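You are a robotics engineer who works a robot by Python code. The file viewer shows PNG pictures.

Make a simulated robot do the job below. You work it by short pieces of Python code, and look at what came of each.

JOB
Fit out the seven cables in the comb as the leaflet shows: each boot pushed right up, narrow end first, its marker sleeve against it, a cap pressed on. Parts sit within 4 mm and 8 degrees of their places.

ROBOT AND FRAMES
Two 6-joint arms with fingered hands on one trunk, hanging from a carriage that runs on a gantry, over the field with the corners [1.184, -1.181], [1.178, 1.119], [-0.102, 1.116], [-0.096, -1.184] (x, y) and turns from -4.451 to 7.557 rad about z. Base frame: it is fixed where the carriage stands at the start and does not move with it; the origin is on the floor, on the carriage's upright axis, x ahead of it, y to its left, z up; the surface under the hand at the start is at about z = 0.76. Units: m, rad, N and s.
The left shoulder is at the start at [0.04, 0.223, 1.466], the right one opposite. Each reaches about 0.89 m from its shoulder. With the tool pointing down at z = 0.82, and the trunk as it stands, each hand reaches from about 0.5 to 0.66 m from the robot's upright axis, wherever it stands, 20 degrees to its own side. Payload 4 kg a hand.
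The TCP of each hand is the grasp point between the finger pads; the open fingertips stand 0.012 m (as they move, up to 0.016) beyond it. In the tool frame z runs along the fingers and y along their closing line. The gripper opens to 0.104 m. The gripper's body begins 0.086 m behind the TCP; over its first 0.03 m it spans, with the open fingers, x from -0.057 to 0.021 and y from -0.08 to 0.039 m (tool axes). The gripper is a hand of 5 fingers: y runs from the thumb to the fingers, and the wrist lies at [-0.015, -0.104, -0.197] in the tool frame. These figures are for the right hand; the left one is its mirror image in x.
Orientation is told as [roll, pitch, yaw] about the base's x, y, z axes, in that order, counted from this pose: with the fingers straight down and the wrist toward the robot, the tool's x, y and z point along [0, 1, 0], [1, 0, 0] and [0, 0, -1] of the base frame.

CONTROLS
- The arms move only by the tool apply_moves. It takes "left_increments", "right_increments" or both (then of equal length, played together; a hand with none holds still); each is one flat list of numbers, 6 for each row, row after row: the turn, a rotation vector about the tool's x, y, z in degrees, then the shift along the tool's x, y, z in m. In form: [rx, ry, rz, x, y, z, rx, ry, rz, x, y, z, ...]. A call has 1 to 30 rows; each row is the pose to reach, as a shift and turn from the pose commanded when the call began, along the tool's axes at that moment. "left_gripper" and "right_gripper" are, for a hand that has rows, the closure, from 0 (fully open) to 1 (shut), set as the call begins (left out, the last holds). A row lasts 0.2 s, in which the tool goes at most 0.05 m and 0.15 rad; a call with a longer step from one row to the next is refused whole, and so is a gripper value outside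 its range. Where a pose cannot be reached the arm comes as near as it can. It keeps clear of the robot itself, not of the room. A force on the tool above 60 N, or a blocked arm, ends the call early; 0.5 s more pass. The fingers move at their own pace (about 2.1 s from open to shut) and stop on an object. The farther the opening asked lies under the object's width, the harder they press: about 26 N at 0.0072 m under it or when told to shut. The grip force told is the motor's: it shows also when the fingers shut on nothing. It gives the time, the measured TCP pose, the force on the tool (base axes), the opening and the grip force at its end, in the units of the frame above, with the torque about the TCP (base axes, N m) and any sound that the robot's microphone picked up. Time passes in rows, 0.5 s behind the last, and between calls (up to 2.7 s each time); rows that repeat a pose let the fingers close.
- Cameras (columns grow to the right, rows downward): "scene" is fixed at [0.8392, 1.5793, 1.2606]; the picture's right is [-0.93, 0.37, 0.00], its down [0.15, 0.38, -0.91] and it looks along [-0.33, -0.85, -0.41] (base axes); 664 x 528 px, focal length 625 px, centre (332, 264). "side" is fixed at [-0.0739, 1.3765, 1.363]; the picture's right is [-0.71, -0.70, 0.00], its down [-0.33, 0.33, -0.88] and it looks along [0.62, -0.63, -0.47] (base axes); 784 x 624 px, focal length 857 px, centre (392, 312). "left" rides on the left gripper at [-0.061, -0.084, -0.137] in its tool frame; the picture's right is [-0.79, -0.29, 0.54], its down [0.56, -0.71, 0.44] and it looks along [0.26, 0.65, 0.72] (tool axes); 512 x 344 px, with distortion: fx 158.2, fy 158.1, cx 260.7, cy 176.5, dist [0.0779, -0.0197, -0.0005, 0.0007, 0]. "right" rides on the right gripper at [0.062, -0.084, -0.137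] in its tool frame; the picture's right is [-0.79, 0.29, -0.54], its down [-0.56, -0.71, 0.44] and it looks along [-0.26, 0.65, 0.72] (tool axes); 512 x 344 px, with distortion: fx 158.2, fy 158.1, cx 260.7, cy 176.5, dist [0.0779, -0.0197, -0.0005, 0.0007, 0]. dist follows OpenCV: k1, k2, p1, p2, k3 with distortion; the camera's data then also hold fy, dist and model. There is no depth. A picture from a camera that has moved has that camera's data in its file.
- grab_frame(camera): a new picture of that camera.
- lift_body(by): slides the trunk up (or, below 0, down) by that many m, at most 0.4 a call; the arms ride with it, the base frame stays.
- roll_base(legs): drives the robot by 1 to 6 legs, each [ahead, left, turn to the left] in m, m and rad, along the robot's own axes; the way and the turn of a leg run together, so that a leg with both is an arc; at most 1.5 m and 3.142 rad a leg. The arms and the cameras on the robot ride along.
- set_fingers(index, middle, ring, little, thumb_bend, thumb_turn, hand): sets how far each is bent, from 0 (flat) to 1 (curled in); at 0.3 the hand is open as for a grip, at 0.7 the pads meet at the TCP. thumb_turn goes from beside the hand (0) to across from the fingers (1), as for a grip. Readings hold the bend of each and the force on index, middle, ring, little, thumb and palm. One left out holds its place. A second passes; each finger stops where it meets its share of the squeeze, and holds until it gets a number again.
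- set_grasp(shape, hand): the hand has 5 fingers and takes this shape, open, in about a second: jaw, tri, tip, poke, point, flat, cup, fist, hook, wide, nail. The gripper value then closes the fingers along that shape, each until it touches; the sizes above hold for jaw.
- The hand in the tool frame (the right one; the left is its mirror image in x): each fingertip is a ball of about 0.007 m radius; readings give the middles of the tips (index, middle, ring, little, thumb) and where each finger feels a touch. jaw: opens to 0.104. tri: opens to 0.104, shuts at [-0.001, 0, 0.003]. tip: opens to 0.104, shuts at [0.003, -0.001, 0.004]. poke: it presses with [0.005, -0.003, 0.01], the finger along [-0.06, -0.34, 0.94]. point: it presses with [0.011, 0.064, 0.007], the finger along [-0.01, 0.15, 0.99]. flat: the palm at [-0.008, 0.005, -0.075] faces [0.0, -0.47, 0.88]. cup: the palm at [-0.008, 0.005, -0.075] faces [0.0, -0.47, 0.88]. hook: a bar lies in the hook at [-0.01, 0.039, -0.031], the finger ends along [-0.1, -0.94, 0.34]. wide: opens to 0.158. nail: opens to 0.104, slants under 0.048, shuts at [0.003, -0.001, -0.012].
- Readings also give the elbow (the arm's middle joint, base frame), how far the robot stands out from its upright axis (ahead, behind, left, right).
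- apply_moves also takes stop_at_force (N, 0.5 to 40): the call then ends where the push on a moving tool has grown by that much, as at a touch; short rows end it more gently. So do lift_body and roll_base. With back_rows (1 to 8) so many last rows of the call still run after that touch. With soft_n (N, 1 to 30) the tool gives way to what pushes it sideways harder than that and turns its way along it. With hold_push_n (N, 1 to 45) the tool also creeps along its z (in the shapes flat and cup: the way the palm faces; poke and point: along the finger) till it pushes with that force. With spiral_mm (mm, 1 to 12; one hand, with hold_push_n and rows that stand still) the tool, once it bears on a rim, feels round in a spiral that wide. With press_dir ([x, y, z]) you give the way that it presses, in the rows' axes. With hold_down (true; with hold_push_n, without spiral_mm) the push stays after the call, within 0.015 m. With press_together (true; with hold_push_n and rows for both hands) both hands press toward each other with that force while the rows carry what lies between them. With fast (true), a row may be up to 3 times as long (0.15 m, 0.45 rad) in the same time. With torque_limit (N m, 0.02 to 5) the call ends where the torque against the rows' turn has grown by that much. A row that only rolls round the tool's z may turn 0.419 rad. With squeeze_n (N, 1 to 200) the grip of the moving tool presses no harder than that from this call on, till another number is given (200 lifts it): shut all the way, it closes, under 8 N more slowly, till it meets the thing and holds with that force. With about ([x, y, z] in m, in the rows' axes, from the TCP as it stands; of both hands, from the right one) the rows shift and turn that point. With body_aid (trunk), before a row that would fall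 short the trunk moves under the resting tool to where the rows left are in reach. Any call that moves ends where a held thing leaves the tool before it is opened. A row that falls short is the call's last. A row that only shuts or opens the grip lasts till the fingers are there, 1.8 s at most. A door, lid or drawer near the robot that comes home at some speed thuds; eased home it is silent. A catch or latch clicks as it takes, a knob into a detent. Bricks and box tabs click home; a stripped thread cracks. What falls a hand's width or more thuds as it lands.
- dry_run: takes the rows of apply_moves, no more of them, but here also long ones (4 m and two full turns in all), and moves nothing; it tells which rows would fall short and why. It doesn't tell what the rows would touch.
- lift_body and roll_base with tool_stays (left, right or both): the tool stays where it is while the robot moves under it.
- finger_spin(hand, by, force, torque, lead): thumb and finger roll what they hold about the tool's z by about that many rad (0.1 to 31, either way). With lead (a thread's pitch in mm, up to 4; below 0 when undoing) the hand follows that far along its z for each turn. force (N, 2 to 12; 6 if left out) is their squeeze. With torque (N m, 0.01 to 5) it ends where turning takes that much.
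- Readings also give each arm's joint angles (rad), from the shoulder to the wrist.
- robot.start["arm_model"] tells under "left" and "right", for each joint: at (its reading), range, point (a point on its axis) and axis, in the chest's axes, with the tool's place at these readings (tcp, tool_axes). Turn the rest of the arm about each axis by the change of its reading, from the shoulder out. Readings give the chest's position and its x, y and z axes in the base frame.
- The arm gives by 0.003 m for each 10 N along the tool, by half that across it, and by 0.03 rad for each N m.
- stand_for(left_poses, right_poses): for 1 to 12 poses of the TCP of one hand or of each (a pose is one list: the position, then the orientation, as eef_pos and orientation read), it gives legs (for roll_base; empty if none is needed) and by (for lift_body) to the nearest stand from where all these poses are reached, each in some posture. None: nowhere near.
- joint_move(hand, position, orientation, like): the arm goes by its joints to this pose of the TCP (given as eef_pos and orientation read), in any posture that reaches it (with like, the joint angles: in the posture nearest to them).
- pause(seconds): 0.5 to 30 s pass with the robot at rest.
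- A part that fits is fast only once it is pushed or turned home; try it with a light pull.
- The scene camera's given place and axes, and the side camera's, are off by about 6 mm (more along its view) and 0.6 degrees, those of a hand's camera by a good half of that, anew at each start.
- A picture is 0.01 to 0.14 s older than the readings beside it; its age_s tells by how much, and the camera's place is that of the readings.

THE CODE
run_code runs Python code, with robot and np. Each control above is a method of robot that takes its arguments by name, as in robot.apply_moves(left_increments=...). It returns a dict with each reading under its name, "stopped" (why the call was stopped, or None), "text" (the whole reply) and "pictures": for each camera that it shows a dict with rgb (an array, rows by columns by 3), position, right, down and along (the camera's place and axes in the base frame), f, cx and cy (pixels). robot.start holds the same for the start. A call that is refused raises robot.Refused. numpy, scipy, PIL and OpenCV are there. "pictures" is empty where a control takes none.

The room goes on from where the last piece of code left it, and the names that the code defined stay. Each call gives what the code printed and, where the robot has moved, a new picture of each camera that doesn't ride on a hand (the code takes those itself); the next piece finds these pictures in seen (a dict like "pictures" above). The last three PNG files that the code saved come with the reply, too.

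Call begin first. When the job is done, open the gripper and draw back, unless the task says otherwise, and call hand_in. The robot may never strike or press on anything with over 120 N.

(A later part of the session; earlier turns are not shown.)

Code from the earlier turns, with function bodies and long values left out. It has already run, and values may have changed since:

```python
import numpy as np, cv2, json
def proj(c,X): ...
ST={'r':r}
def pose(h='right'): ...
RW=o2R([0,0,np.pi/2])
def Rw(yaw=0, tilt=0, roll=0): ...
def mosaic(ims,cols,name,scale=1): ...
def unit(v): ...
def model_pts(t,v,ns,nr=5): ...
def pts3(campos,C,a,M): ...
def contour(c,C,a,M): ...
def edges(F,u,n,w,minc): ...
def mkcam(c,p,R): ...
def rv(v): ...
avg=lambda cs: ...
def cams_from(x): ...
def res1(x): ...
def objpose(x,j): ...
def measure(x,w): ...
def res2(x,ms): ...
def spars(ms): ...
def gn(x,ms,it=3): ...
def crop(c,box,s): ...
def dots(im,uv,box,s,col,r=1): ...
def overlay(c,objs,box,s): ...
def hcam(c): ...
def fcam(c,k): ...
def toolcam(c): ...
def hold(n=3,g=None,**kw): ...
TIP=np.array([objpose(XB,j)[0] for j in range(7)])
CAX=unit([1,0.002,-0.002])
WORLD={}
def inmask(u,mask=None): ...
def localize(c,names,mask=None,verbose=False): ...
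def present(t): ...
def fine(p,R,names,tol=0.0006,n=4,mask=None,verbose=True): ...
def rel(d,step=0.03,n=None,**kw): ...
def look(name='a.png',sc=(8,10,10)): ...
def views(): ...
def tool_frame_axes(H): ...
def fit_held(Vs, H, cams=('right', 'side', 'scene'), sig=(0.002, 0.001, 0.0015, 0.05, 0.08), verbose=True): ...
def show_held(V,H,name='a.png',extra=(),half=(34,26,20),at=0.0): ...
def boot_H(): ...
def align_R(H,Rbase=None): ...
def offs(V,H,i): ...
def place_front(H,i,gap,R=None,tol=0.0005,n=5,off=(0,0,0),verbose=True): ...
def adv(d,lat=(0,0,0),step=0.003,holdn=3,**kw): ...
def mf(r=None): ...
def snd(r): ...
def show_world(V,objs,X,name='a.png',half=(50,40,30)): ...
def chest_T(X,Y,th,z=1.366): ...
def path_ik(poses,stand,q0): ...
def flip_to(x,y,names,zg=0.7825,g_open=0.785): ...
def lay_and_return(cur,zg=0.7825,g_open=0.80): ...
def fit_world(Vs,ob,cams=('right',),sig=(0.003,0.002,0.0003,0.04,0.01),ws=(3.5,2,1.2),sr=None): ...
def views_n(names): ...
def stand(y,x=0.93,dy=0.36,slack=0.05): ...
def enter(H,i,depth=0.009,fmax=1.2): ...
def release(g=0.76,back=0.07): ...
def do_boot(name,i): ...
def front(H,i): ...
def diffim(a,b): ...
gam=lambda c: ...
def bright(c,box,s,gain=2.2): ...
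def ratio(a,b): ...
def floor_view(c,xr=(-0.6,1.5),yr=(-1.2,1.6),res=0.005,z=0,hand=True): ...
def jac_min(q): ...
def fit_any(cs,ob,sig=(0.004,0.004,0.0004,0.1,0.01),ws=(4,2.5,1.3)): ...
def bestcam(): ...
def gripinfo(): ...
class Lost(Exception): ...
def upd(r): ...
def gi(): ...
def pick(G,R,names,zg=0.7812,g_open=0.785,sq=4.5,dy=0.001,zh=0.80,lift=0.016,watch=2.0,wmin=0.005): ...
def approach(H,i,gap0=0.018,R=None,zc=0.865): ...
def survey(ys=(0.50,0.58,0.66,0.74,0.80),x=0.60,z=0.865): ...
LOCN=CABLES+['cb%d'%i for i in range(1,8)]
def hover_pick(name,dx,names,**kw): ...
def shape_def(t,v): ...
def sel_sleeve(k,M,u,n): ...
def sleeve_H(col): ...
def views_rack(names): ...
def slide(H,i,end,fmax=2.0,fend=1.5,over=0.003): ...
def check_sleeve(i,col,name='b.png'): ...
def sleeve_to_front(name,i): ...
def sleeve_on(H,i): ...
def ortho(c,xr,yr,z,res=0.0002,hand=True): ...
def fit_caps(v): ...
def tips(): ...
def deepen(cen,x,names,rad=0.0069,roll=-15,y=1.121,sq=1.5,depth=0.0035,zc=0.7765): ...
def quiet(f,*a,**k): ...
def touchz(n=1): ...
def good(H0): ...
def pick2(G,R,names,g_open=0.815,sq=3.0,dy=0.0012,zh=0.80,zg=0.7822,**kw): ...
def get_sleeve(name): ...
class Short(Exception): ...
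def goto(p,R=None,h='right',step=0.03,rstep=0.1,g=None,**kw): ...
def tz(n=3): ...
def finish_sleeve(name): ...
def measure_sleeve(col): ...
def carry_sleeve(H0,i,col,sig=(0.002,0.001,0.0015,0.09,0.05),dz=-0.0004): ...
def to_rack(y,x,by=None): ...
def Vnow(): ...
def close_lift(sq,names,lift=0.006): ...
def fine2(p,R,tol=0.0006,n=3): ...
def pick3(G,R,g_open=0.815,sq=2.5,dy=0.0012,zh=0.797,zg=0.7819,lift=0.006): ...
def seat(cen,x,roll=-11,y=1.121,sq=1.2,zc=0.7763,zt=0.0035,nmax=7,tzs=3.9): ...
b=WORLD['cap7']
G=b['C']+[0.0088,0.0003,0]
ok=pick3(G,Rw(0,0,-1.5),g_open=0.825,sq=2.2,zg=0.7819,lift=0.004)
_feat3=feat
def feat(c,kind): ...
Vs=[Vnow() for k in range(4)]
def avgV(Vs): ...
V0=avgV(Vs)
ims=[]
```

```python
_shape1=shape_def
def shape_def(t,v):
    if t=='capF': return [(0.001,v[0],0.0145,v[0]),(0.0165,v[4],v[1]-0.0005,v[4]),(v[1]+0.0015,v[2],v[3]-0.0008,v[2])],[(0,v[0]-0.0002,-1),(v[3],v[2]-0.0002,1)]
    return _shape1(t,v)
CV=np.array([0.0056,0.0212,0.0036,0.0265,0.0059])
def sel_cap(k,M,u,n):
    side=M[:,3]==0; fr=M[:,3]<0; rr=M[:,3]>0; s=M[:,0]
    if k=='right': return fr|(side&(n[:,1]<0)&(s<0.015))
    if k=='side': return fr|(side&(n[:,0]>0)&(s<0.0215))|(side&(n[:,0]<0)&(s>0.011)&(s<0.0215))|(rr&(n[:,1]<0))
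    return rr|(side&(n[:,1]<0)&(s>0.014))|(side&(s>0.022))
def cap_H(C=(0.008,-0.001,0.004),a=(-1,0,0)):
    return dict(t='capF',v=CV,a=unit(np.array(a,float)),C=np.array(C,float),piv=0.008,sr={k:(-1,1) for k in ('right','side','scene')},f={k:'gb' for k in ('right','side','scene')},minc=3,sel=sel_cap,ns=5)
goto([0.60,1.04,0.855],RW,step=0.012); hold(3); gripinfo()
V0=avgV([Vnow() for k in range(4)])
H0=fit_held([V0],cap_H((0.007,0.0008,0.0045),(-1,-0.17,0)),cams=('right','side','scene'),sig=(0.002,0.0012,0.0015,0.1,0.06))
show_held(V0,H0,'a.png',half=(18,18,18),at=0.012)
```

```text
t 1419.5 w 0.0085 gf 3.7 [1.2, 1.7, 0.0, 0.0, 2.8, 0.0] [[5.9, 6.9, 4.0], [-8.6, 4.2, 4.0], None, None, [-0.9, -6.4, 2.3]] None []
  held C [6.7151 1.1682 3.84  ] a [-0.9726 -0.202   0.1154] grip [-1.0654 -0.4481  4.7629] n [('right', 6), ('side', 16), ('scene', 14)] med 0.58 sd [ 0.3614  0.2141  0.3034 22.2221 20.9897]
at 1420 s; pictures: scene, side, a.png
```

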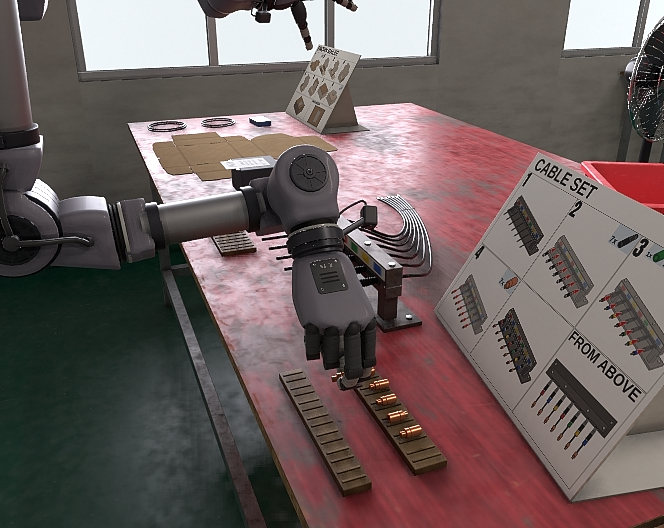

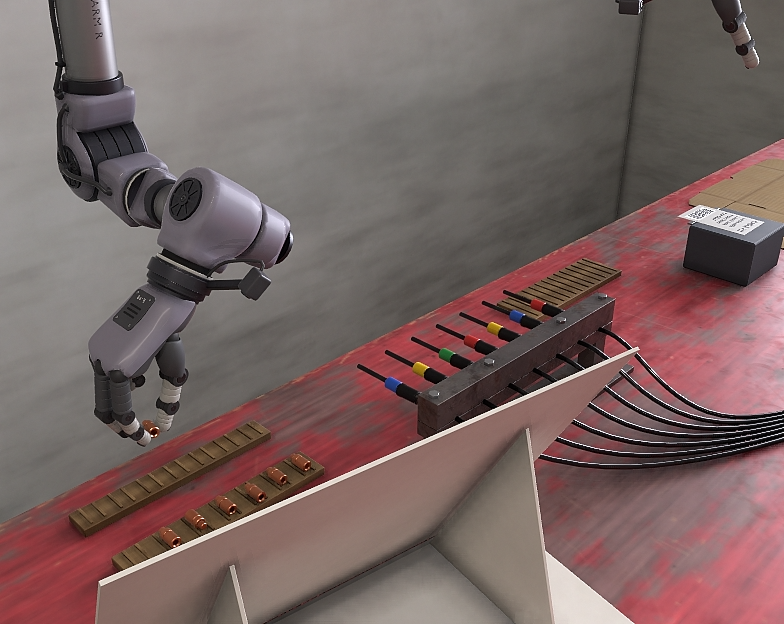

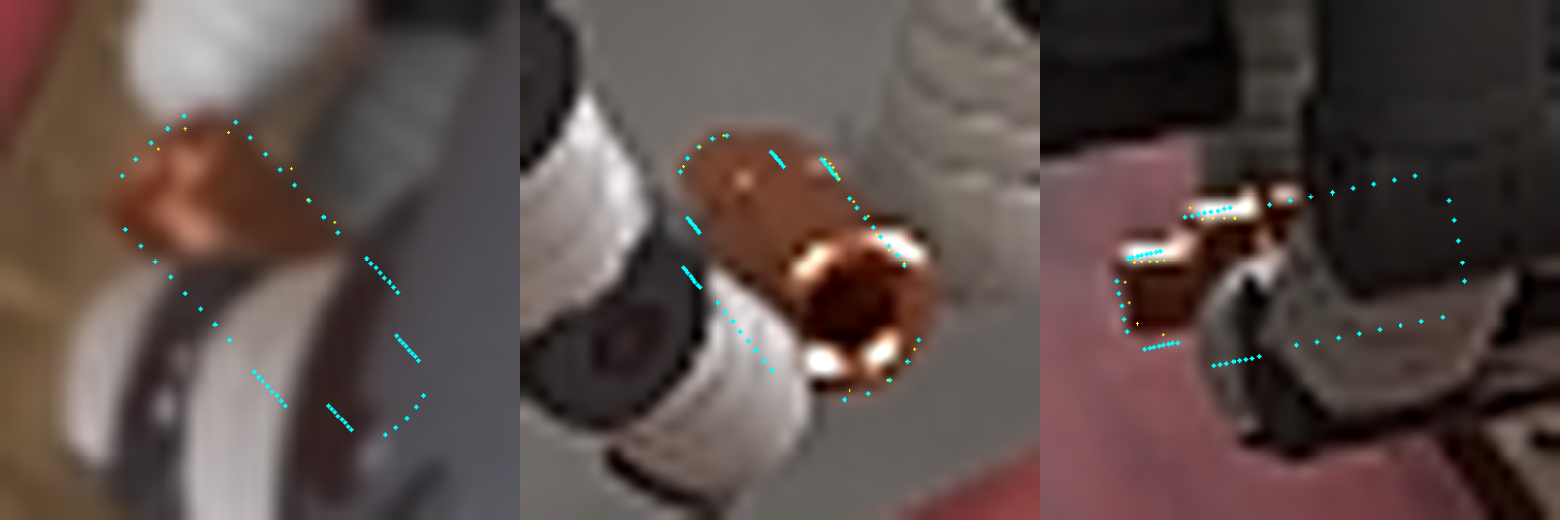

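```python
Hl=dict(H0); Hl['a']=unit([-0.975,-0.20,0.03]); Rl=align_R(Hl)
cen=np.array([0.0067,0.0011,0.0038])+0.012*Hl['a']
P=np.array([0.623,1.0734,0.7757])
T=P+[0,0,0.008]-Rl@cen
goto([T[0],T[1],0.82],Rl,step=0.012,rstep=0.06); goto(T,Rl,step=0.008); hold(2); gripinfo()
pm,Rm=fine2(T,Rl,tol=0.0008,n=2)
r=rel([0,0,-0.0075],step=0.002,stop_at_force=2.0); hold(3); c,pm,Rm=bestcam(); print(pm+Rm@cen,mf()); gripinfo()
hold(6,g=0.82); rel([0,0,0.02],step=0.004); goto([0.640,1.0734,0.822],RW,step=0.01); hold(3)
V=avgV([Vnow() for k in range(4)])
ob=dict(t='capF',v=CV,C=np.array([0.611,1.0734,0.7757]),a=np.array([1.,0,0]),f='gb',minc=3)
show_world(V,[('capF',ob['C'],ob['a'],ob['v'])],ob['C']+[0.012,0,0],'a.png',half=(22,20,18))
```

```text
t 1423.0 w 0.0085 gf 3.5 [1.2, 1.7, 0.0, 0.0, 2.9, 0.1] [[5.6, 7.5, 4.0], [-8.8, 3.7, 4.2], None, None, [-0.5, -7.9, 3.3]] None []
  STOPPED: stopped in row 4 (right hand): the force on the tool changed by as much as was asked; the commanded pose now lies on the row's line, as far along as the tool got
[0.6224 1.0745 0.7795] [-0.16 -0.22  0.33]
  t 1425.1 w 0.0085 gf 3.2 [1.2, 1.7, 0.1, 0.0, 3.6, 0.0] [[6.4, 7.2, 4.3], [-8.5, 5.0, 4.4], None, None, [-0.9, -8.2, 5.1]] None []
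at 1431 s; pictures: scene, side, a.png
```

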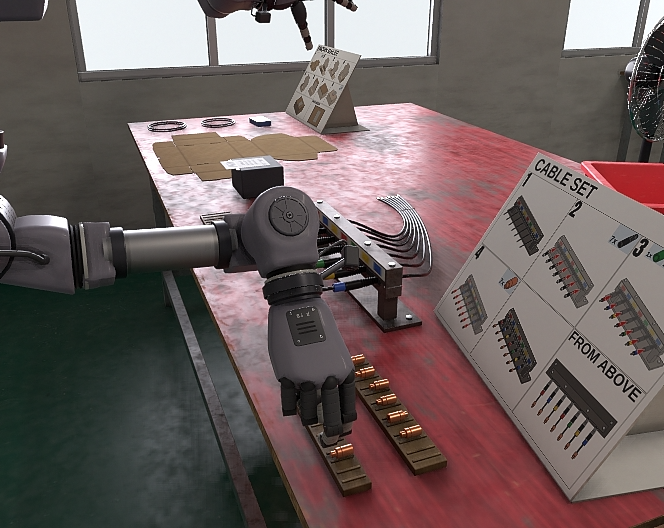

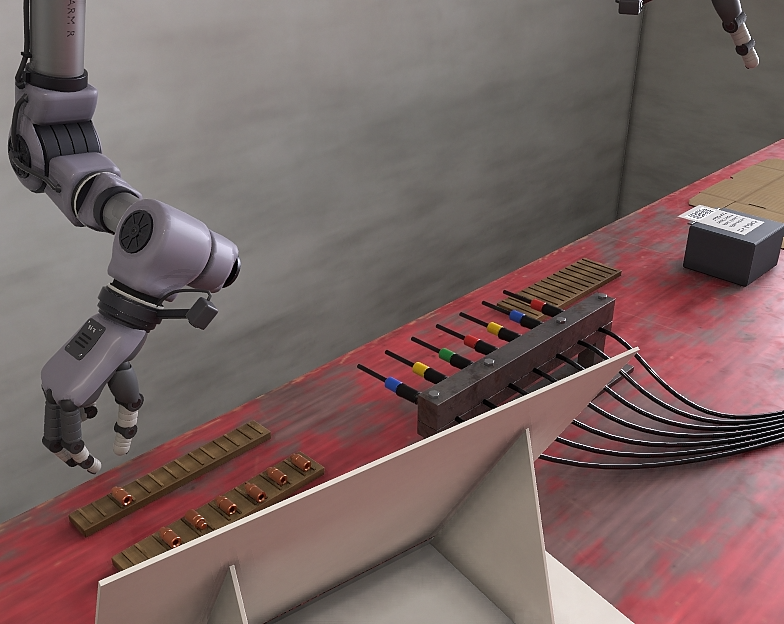

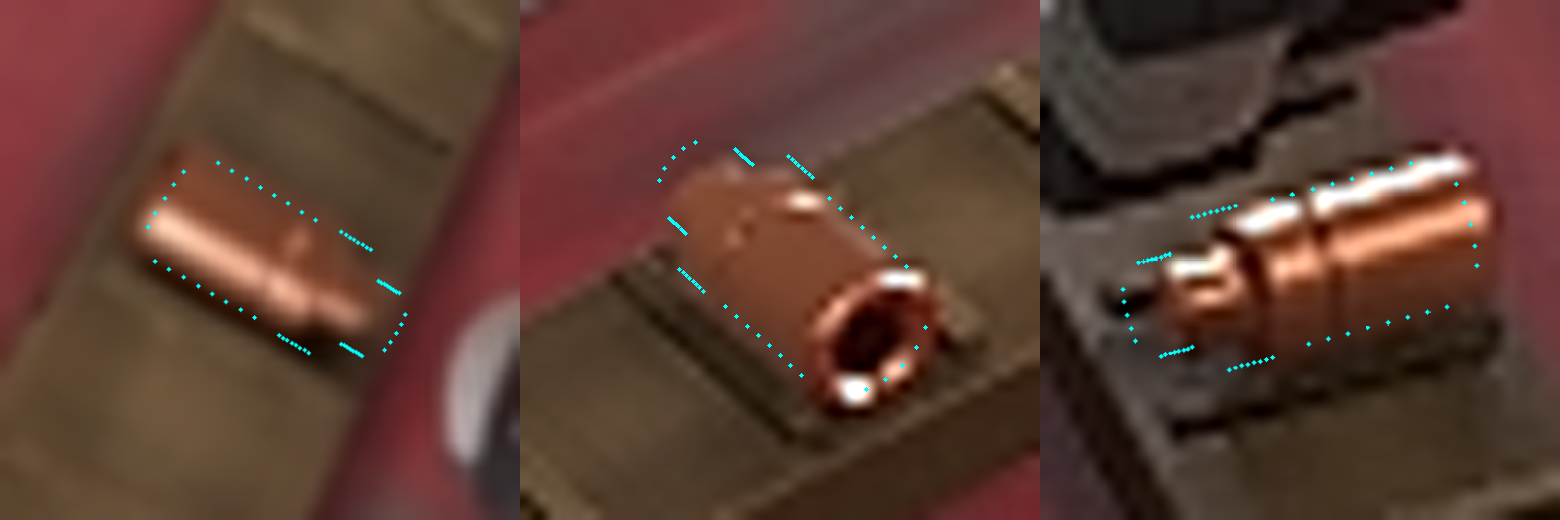

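```python
_feat4=feat
def feat(c,kind):
    key='f_'+kind
    if key not in c and kind=='cr':
        f=c['rgb'].astype(float); c[key]=np.clip(np.maximum((f[...,0]-f[...,1])/(f[...,0]+25)*130-14,f[...,0]-130),0,34)
    if key not in c and kind=='cg':
        f=c['rgb'].astype(float); c[key]=np.clip(np.maximum(f[...,1]-f[...,2]+0.25*(f[...,0]-f[...,1]),(f[...,0]-190)*0.8),0,32)
    return _feat4(c,kind)
def fit_dims(Vs,ob,f='cr',free=True,cams=('right','side','scene')):
    z=np.zeros(10); sg=np.array([0.003,0.002,0.0006,0.05,0.02]+[0.0006 if free else 1e-6]*5); sg[6]=1e-6; sg[8]=0.0015 if free else 1e-6
    ps=lambda z:(ob['C']+z[:3],unit(ob['a']+np.array([0,z[3],z[4]])),ob['v']+z[5:])
    for w in (3,2,1.2):
        data=[]
        for V in Vs:
            for k in cams:
                c=V[k]; C,a,v=ps(z); M=model_pts('capF',v,6,3); u,n,ok=contour(c,C,a,M)
                if k=='right': ok&=~inmask(u)
                m,ok2,g=edges(feat(c,f),u,n,w,3); ok&=ok2; data.append((c,ok,m[ok],n[ok],k))
        def F(z):
            C,a,v=ps(z); M=model_pts('capF',v,6,3)
            return np.concatenate([((proj(c,pts3(c['position'],C,a,M[ok])[0])-m)*n).sum(1)/0.5 for c,ok,m,n,k in data if ok.any()])
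        for it in range(4):
            r_=F(z); J=np.array([(F(z+1e-6*e)-r_)/1e-6 for e in np.eye(10)]).T; wt=1/(1+r_**2)
            z=z-np.linalg.solve(J.T@(J*wt[:,None])+np.diag(1/sg**2),J.T@(wt*r_)+z/sg**2)
    o=dict(ob); o['C'],o['a'],o['v']=ps(z); print('  fit',o['C'],o['a'],o['v'],[(d[4],int(d[1].sum())) for d in data],round(np.median(np.abs(r_)),2)); return o
ob['C']=np.array([0.6088,1.0734,0.7757])
o2=fit_dims([V],ob)
show_world(V,[('capF',o2['C'],o2['a'],o2['v'])],o2['C']+[0.012,0,0],'a.png',half=(22,20,18))
```

```text
fit [0.6086 1.0731 0.7752] [ 0.9998  0.0114 -0.0136] [0.0063 0.0212 0.0038 0.0257 0.0061] [('right', 36), ('side', 30), ('scene', 36)] 0.56
at 1431 s; pictures: a.png
```

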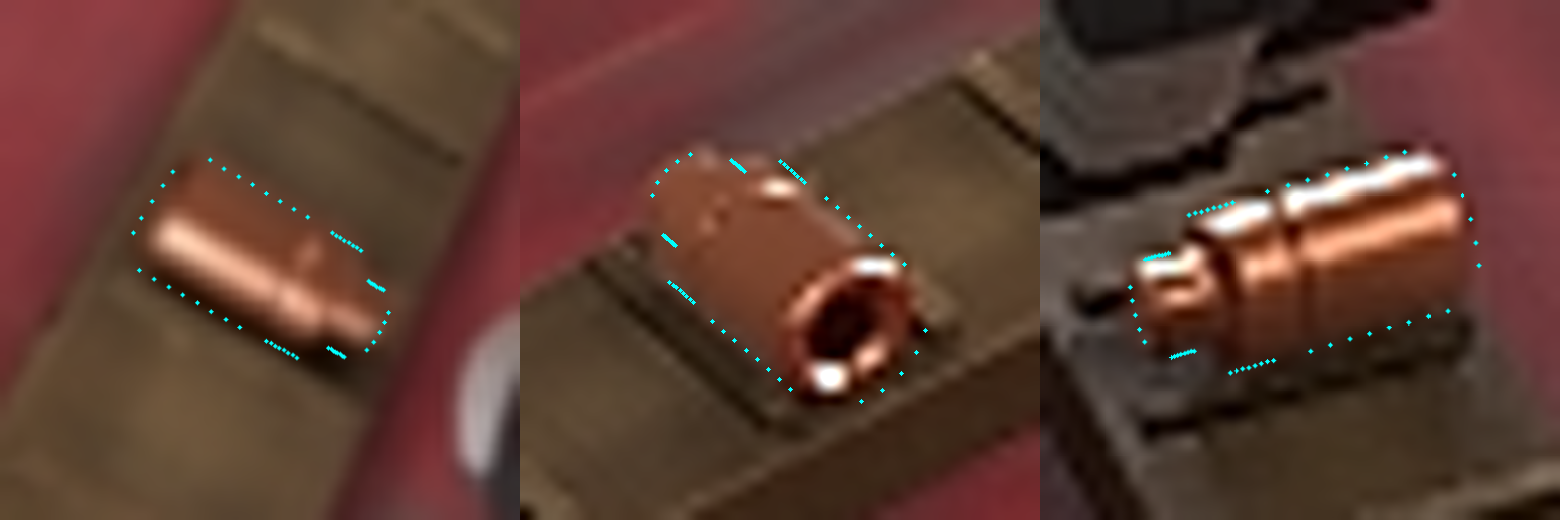

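```python
CV=np.array([0.0057,0.0200,0.0035,0.0250,0.0057])
_feat5=feat
def feat(c,kind):
    key='f_'+kind
    if key not in c and kind=='cw':
        f=c['rgb'].astype(float); c[key]=np.clip(np.maximum(f[...,1]-f[...,2]+0.25*(f[...,0]-f[...,1]),(f[...,0]-170)*0.5),0,40)
    return _feat5(c,kind)
def cap_H(C=(0.0088,-0.001,0.004),a=(-1,0,0)):
    return dict(t='capF',v=CV,a=unit(np.array(a,float)),C=np.array(C,float),piv=0.009,sr={k:(-1,1) for k in ('right','side','scene')},f={'right':'gb','side':'cw','scene':'cw'},minc=3,sel=sel_cap,ns=5)
def touches(n=4):
    T=[]
    for k in range(n):
        r=hold(1); t=r.get('right_touch')
        if t and all(t[j] is not None for j in (0,1,4)): T.append([t[j] for j in (0,1,4)])
    return (np.mean(T,0)*1000).round(1).tolist() if T else None
def measure_cap(x=0.575,y=1.03,z=0.85,sq=3.2):
    hold(3,g=1.0,squeeze_n=sq)
    rel([0,0,0.012],step=0.004)
    goto([x,y,z],RW,step=0.012,rstep=0.06); hold(3); gripinfo(); print('  touches',touches())
    V0=avgV([Vnow() for k in range(4)])
    H0=fit_held([V0],cap_H(),cams=('right','side','scene'),sig=(0.002,0.0008,0.0012,0.06,0.05))
    show_held(V0,H0,'a.png',half=(18,18,18),at=0.012)
    return H0
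H0=None
if pick3(np.array([0.6180,1.0731,0]),Rw(0,0,-1),g_open=0.83,sq=2.4,zg=0.7821):
    z=seat(np.array([-0.002,-0.001,0.007]),0.623,roll=-14,y=1.1215,zc=0.7756,zt=0.0038)
    if z>2.9: H0=measure_cap()
```

```text
hover err [ 0.1 -0.2] [[7.5, 15.7, 3.4], [-9.3, 16.1, 3.9], [0.2, -16.8, 3.2]]
  down [0.618  1.0749 0.7834] [-0.08 -0.14  0.21] [0.1, 0.1, 0.0, 0.0, 0.0, 0.1] [[7.5, 15.7, 3.4], [-9.3, 16.1, 3.9], [0.2, -16.8, 3.2]]
  down2 [0.6189 1.0746 0.7827] [-0.07 -0.19  0.01] [0.1, 0.1, 0.0, 0.0, 0.1, 0.1]
  t 1442.4 w 0.0104 gf 3.0 [1.2, 3.7, 0.0, 0.1, 2.0, 0.0] [[6.9, 6.7, 4.9], [-9.8, 8.4, 9.4], None, None, [0.5, -6.3, 5.0]] None []
  shut [0.6188 1.0747 0.7831] [-0.7   1.51  2.2 ] [[6.8, 12.1, 3.7], [-10.4, 10.8, 3.5], [0.5, -12.1, 3.0]]
  t 1444.2 w 0.0102 gf 2.3 [1.1, 1.0, 0.0, 0.1, 2.1, 0.1] [[7.3, 5.4, 4.7], [-9.6, 4.9, 5.2], None, None, [0.2, -5.6, 3.8]] None []
  seat 0 [0.6235 1.1228 0.779 ] [0.78 0.74 1.66] touch z 5.0 [1.1, 0.9, 0.1, 0.0, 1.5, 0.0]
  seat 1 [0.6234 1.1222 0.7778] [0.   0.44 2.25] touch z 4.1 [1.1, 1.4, 0.0, 0.0, 2.0, 0.0]
  seat 2 [0.6234 1.1226 0.7776] [ 0.16 -0.08  2.27] touch z 4.8 [0.9, 1.1, 0.1, 0.0, 2.5, 0.0]
  seat 3 [0.6234 1.1216 0.7761] [-0.24 -0.06  2.45] touch z 3.8 [0.9, 1.0, 0.0, 0.0, 2.8, 0.0]
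  t 1458.0 w 0.009 gf 1.8 [1.0, 0.9, 0.0, 0.0, 2.0, 0.1] [[7.0, 6.1, 4.1], [-9.6, 4.9, 4.8], None, None, [0.2, -5.4, 3.1]] None []
  touch z 3.93
  t 1463.0 w 0.0061 gf 3.3 [1.6, 1.5, 0.0, 0.0, 3.3, 0.1] [[6.9, 6.3, 5.3], [-9.8, 4.2, 5.1], None, None, [-0.7, -5.6, 4.9]] None []
  touches [[6.7, 6.0, 5.4], [-10.1, 4.9, 5.3], [0.2, -5.7, 4.2]]
  held C [ 8.7547 -0.661   5.1561] a [-0.9989 -0.0377 -0.0285] grip [-0.2352 -1.0004  4.8995] n [('right', 6), ('side', 16), ('scene', 12)] med 0.34 sd [ 0.265   0.1987  0.2735 26.0244 24.854 ]
at 1464 s; pictures: scene, side, a.png
```

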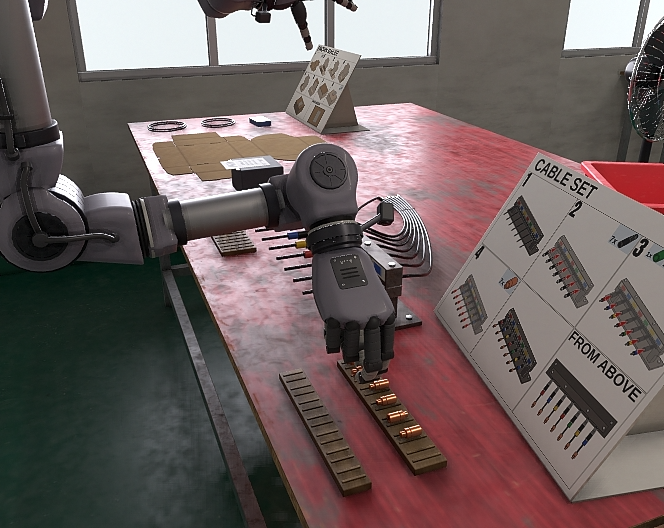

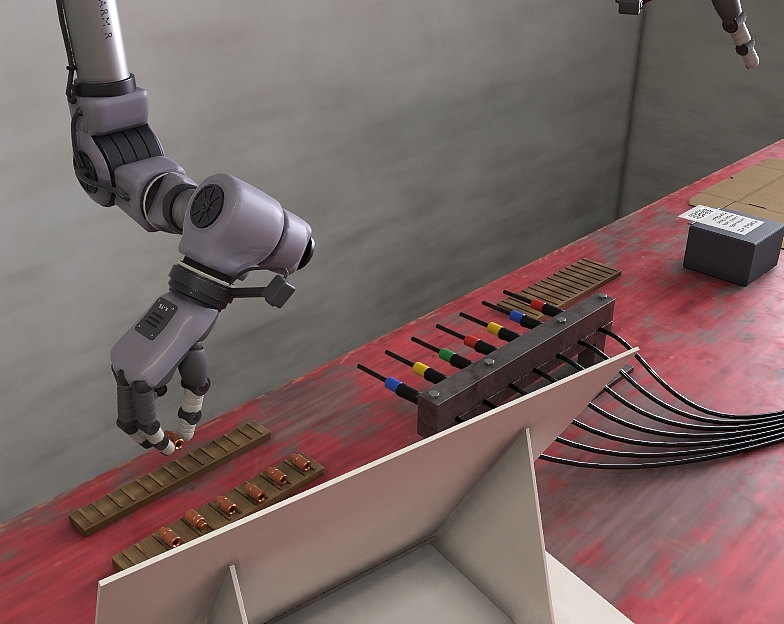

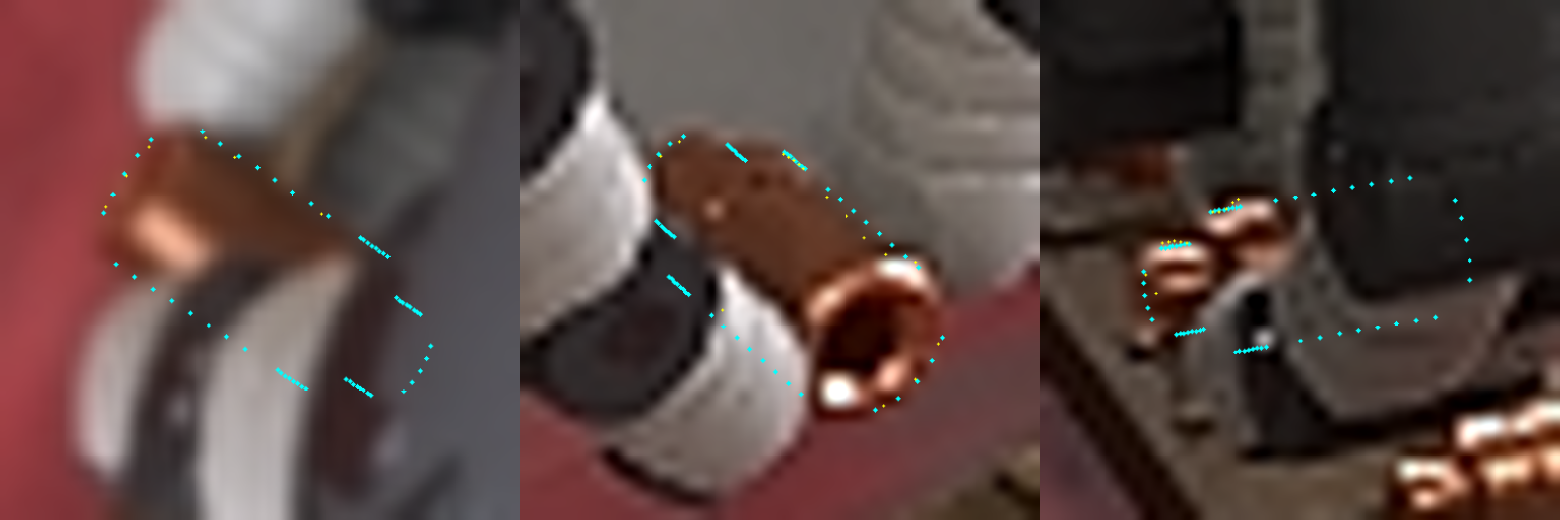

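```python
print(touches(5))
V1=avgV([Vnow() for k in range(3)])
H1=fit_held([V1],H0,cams=('right','side','scene'),sig=(0.002,0.0008,0.0012,0.06,0.05))
a_=V0['right']['rgb']; 
gripinfo()
```

```text
[[7.1, 6.1, 5.1], [-9.7, 5.0, 4.8], [0.2, -6.0, 4.0]]
  held C [ 8.7987 -0.5449  5.3837] a [-0.9979 -0.0432 -0.0477] grip [-0.1827 -0.9336  4.9546] n [('right', 6), ('side', 16), ('scene', 13)] med 0.38 sd [ 0.2872  0.2024  0.2814 26.4309 24.7418]
  t 1465.7 w 0.0061 gf 2.8 [1.6, 1.5, 0.0, 0.1, 3.4, 0.1] [[7.5, 6.6, 5.4], [-10.2, 4.5, 5.6], None, None, [0.2, -6.1, 4.1]] None []
at 1466 s; pictures: scene, side
```

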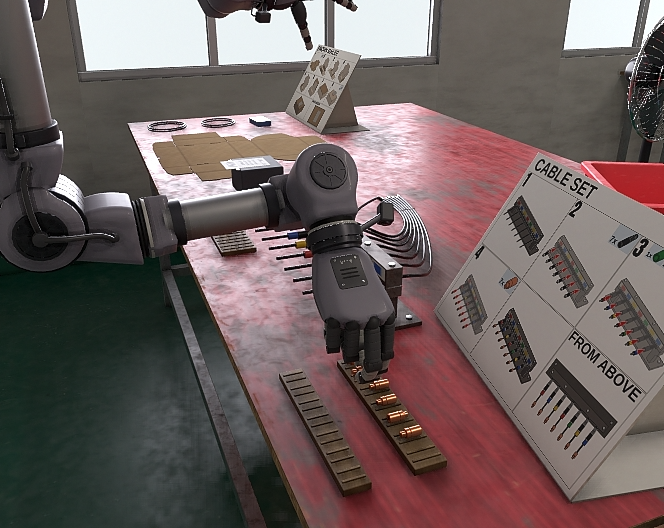

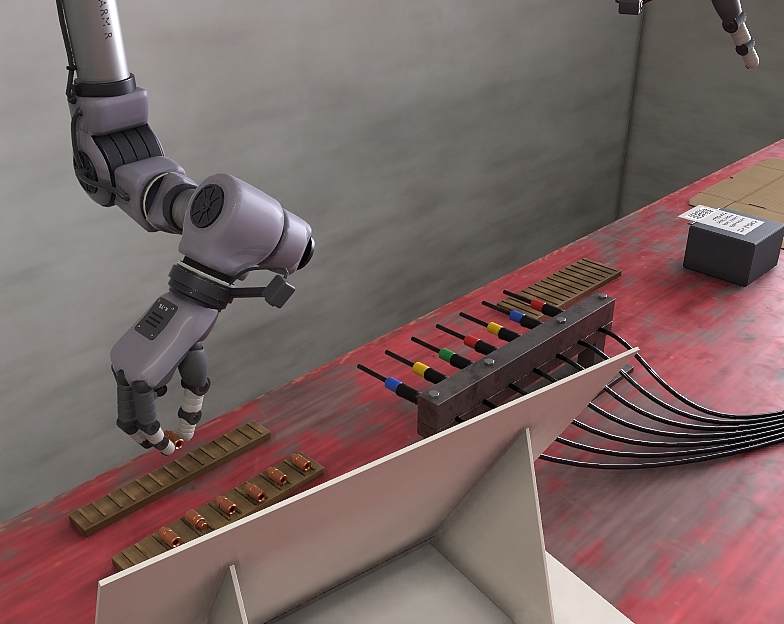

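```python
def carry_cap(H0,i):
    p,_=pose(); goto([max(p[0],0.60),p[1],0.865],RW,step=0.012); stand(TIP[i-1][1])
    T=TIP[i-1]+0.016*CAX-RW@H0['C']; goto([T[0],T[1],0.865],RW,step=0.02); goto(T,RW,step=0.01); hold(3); gripinfo()
    V1=avgV([views() for k in range(3)]); H1=fit_held([V1],H0,cams=('right','side'),sig=(0.001,0.0006,0.0008,0.03,0.03)); show_held(V1,H1,'a.png',half=(18,18,18),at=0.012)
    H=dict(H0); H['C']=(H0['C']+H1['C'])/2; H['a']=unit(H0['a']+H1['a']+0.5*np.array([-1,0,0])); H['data']=[]; ST['H']=H
    place_front(H,i,0.004,R=align_R(H),verbose=False,n=5,tol=0.00045); V2=avgV([views() for k in range(3)]); print(offs(V2,H,i)); show_held(V2,H,'b.png',extra=['cable%d'%i],half=(20,18,18))
    if np.linalg.norm((H0['C']-H1['C'])[1:])>0.0015: print('  estimates differ'); return None
    return H
H=carry_cap(H1,7)
```

```text
t 1471.9 w 0.0061 gf 3.0 [1.6, 1.5, 0.1, 0.1, 3.2, 0.0] [[6.9, 6.0, 4.8], [-10.3, 5.6, 4.5], None, None, [0.3, -6.4, 3.6]] None []
  held C [ 8.3047 -0.6459  5.5149] a [-0.997  -0.0498 -0.0589] grip [-0.6685 -1.0938  4.9845] n [('right', 8), ('side', 10)] med 0.44 sd [ 0.305   0.2146  0.277  25.8504 26.7175]
(np.float64(0.004758445195504038), array([-0.    ,  0.0001, -0.0001]), array([-0.0013,  0.1915, -0.1698]))
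at 1473 s; pictures: scene, side, a.png, b.png
```

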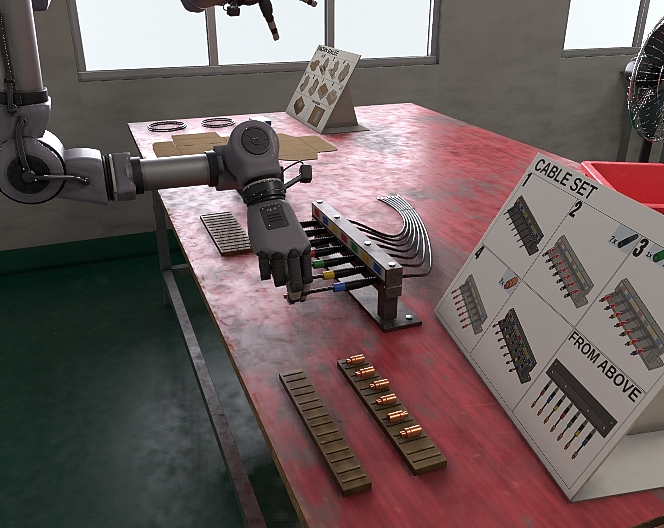

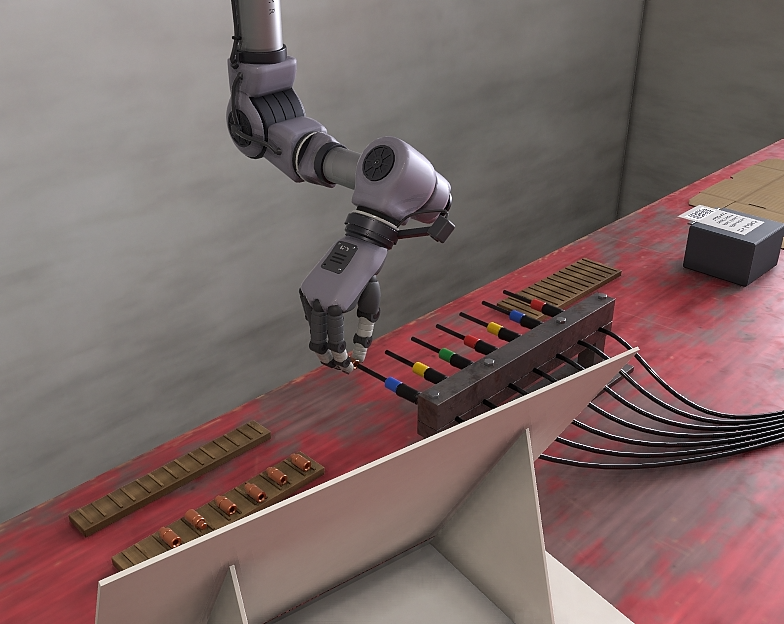

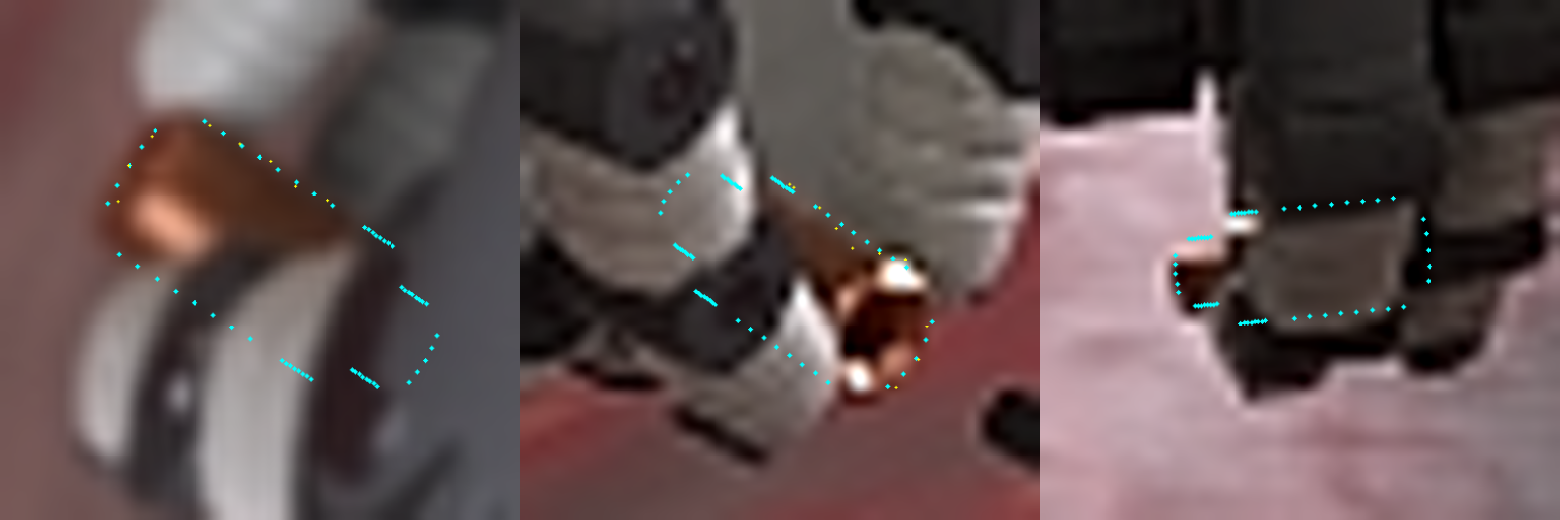

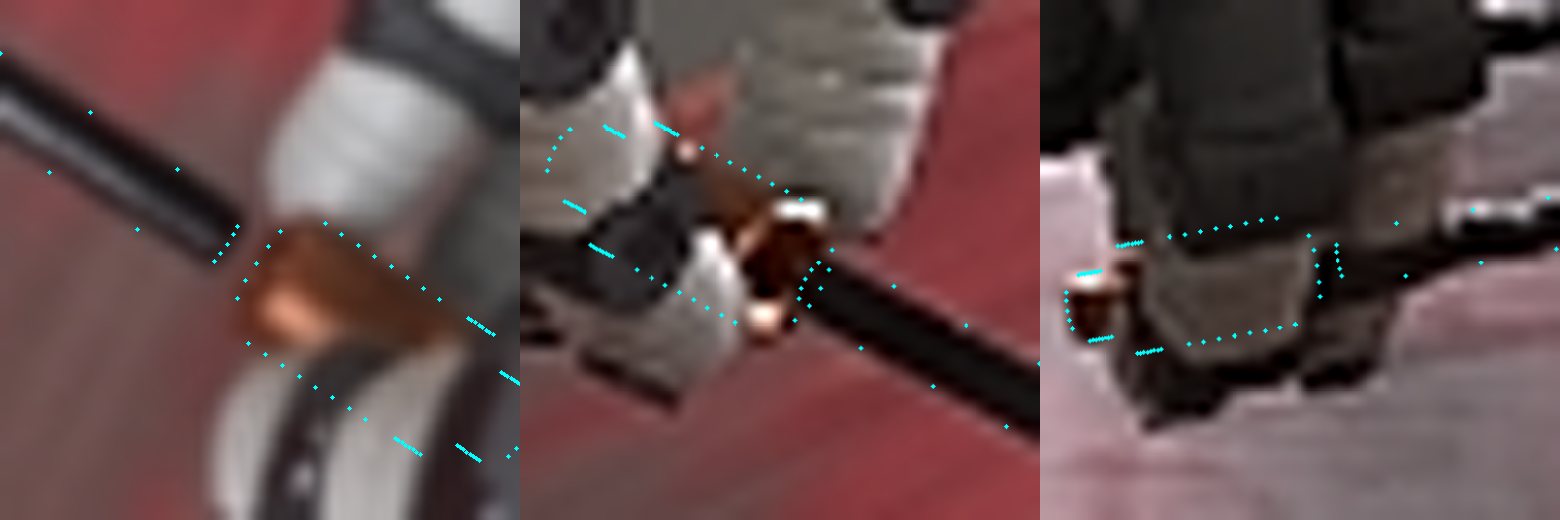

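```python
WORLD['cable7']['smax']=-0.024
print({k:(WORLD[k].get('smin'),WORLD[k].get('smax')) for k in LOCN}, [k for k in WORLD if k.startswith('cs')])
def cap_enter(H,i,depth=0.02,fmax=1.2,step=0.002):
    g,l,an=front(H,i)
    while g>-depth:
        r=adv(step,lat=-0.5*l if np.abs(l).max()>0.0005 else (0,0,0),step=0.002,stop_at_force=4); g,l,an=front(H,i)
        print('  in',round(g*1000,1),(l*1000).round(1)[1:],mf(),r['right_finger forces'])
        if r['stopped'] or mf()[0]>fmax: break
    return g
g=cap_enter(H,7)
V2=avgV([views() for k in range(2)]); show_held(V2,H,'b.png',extra=['cable7'],half=(20,18,18)); gripinfo()
```

```text
{'cable1': (-0.046, None), 'cable2': (-0.046, None), 'cable3': (-0.046, None), 'cable4': (-0.046, None), 'cable5': (-0.046, None), 'cable6': (-0.046, None), 'cable7': (-0.046, -0.024), 'cb1': (0.028, None), 'cb2': (0.028, None), 'cb3': (0.028, None), 'cb4': (0.028, None), 'cb5': (0.028, None), 'cb6': (0.028, None), 'cb7': (0.028, None)} ['cs3', 'cs2', 'cs1', 'cs5', 'cs6', 'cs4', 'cs7']
  in 1.9 [-0.1 -0.2] [ 0.32 -0.1   0.09] [1.9, 1.4, 0.1, 0.0, 3.4, 0.1]
  in -0.5 [-0.2 -0.1] [0.18 0.16 0.05] [1.9, 1.4, 0.1, 0.0, 3.4, 0.0]
  in -2.4 [-0.4 -0.2] [ 0.65  0.3  -0.14] [2.1, 1.5, 0.0, 0.0, 3.3, 0.0]
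  in -4.1 [0.2 0.2] [ 0.41 -0.65  0.4 ] [1.8, 1.4, 0.0, 0.0, 3.5, 0.0]
  in -6.3 [ 0.2 -0.3] [ 0.4  -0.06  0.36] [2.1, 1.4, 0.0, 0.0, 3.4, 0.0]
  in -7.9 [ 0.6 -0.5] [ 0.69 -0.92  0.2 ] [1.6, 1.3, 0.1, 0.1, 3.8, 0.0]
  in -9.2 [-0.1 -0.7] [0.21 0.34 0.26] [2.2, 1.6, 0.0, 0.0, 3.2, 0.1]
  in -11.8 [ 0.  -0.2] [-0.3   0.27  0.05] [1.7, 1.5, 0.0, 0.1, 2.8, 0.0]
  in -13.5 [-0.  -0.3] [1.41 0.61 0.19] [1.6, 1.7, 0.0, 0.0, 2.9, 0.1]
  t 1482.2 w 0.0086 gf 3.3 [1.6, 1.7, 0.0, 0.0, 2.9, 0.1] [[6.6, 6.6, 5.1], [-10.5, 5.1, 4.5], None, None, [-1.4, -6.4, 3.4]] None []
at 1482 s; pictures: scene, side, b.png
```

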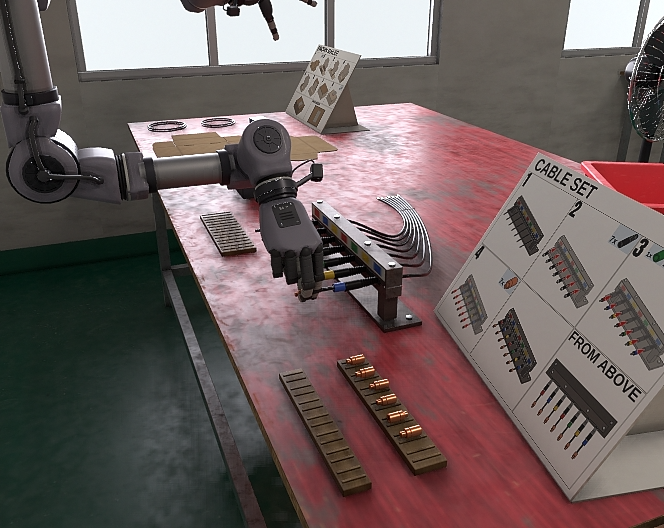

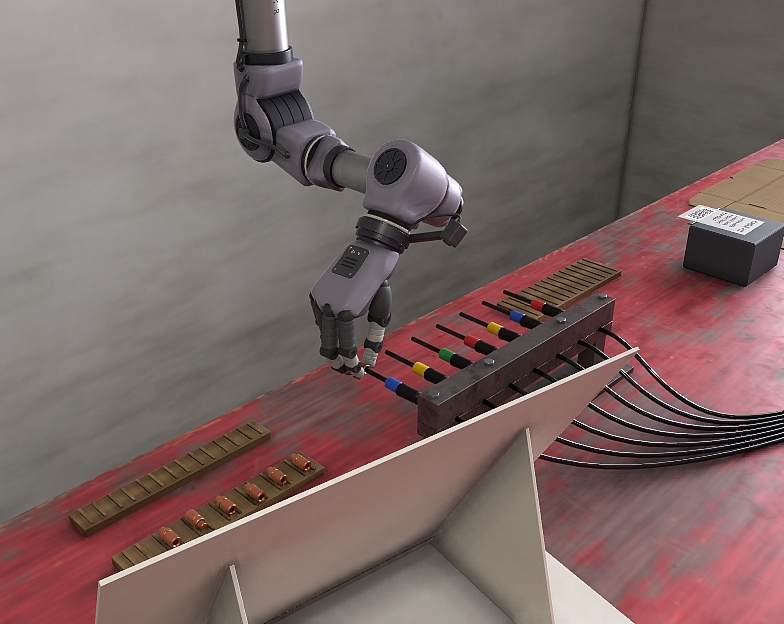

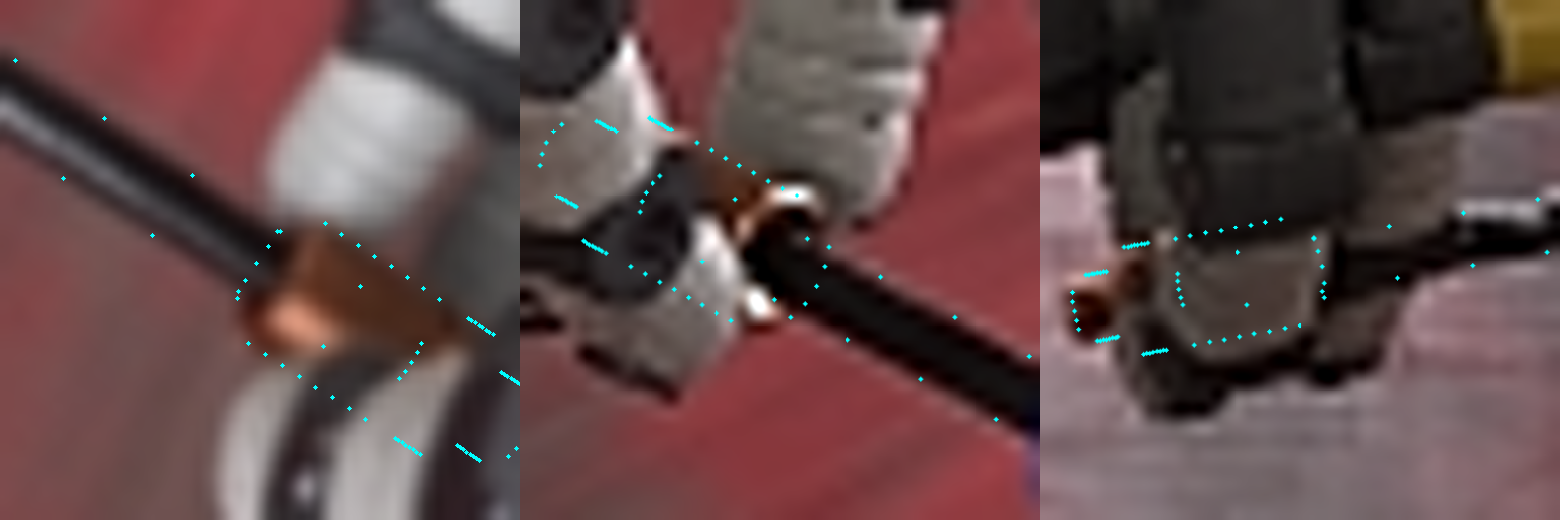

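```python
hold(5,g=1.0,squeeze_n=10); gripinfo(); print(mf(), front(H,7)[0])
for k in range(8):
    r=adv(0.0008,stop_at_force=6); g,l,an=front(H,7)
    print('  press',round(g*1000,1),(l*1000).round(1)[1:],mf(),r['right_finger forces'],snd(r))
    if snd(r) or mf()[0]>6.0 or r['stopped']: break
V2=avgV([views() for k in range(2)]); show_held(V2,H,'b.png',extra=['cable7'],half=(20,18,18)); gripinfo()
print(r['text'][-600:])
```

```text
t 1483.3 w 0.0062 gf 9.6 [4.7, 4.4, 0.0, 0.0, 9.2, 0.0] [[7.5, 6.0, 5.1], [-9.3, 5.0, 4.7], None, None, [0.5, -5.9, 3.5]] None []
[1.77 0.12 0.33] -0.013465112511302009
  press -13.5 [ 0.1 -0.1] [ 1.73 -0.03  0.8 ] [4.6, 4.2, 0.0, 0.0, 9.5, 0.0] []
  press -13.7 [-0.1 -0.1] [2.64 0.49 0.48] [5.0, 4.6, 0.0, 0.0, 9.1, 0.0] []
  press -14.2 [-0.1 -0. ] [4.05 0.45 1.03] [5.0, 4.6, 0.1, 0.1, 9.7, 0.1] []
  press -14.5 [0.2 0. ] [ 5.67 -0.31  2.08] [5.0, 4.4, 0.1, 0.0, 9.9, 0.0] []
  press -14.4 [-0.1  0.2] [6.44 0.72 0.24] [5.3, 4.6, 0.0, 0.1, 9.3, 0.0] []
  t 1488.3 w 0.0071 gf 9.8 [5.3, 4.6, 0.0, 0.1, 9.3, 0.0] [[6.3, 5.5, 4.9], [-9.9, 5.1, 3.4], None, None, [0.1, -5.5, 2.3]] None []
039, -0.0655], [-0.0435, -0.0076, -0.0705], [0.0, -0.0118, 0.003]]
right_touch: [[0.0063, 0.0055, 0.0049], [-0.0099, 0.0051, 0.0034], -, -, [0.0001, -0.0055, 0.0023]]
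right_joint angles: [-0.11, -0.038, 0.0, 1.681, -0.682, -1.511, 1.562]
right_elbow: [0.8991, 0.6329, 1.0236]
right joints allow a turn about the tool's z of: [0.873, -3.665]
trunk travel left (down, up): [-0.542, 0.258]
robot x, y, heading: [0.9296, 0.4175, -3.137]
stands out: [0.65, 0.094, 0.554, 0.414]
chest position: [0.9309, 0.4238, 1.3685]
chest axes: [[-1.0, -0.0036, -0.001], [0.0036, -1.0, -0.0001], [-0.001, -0.0001, 1.0]]
at 1488 s; pictures: scene, side, b.png
```

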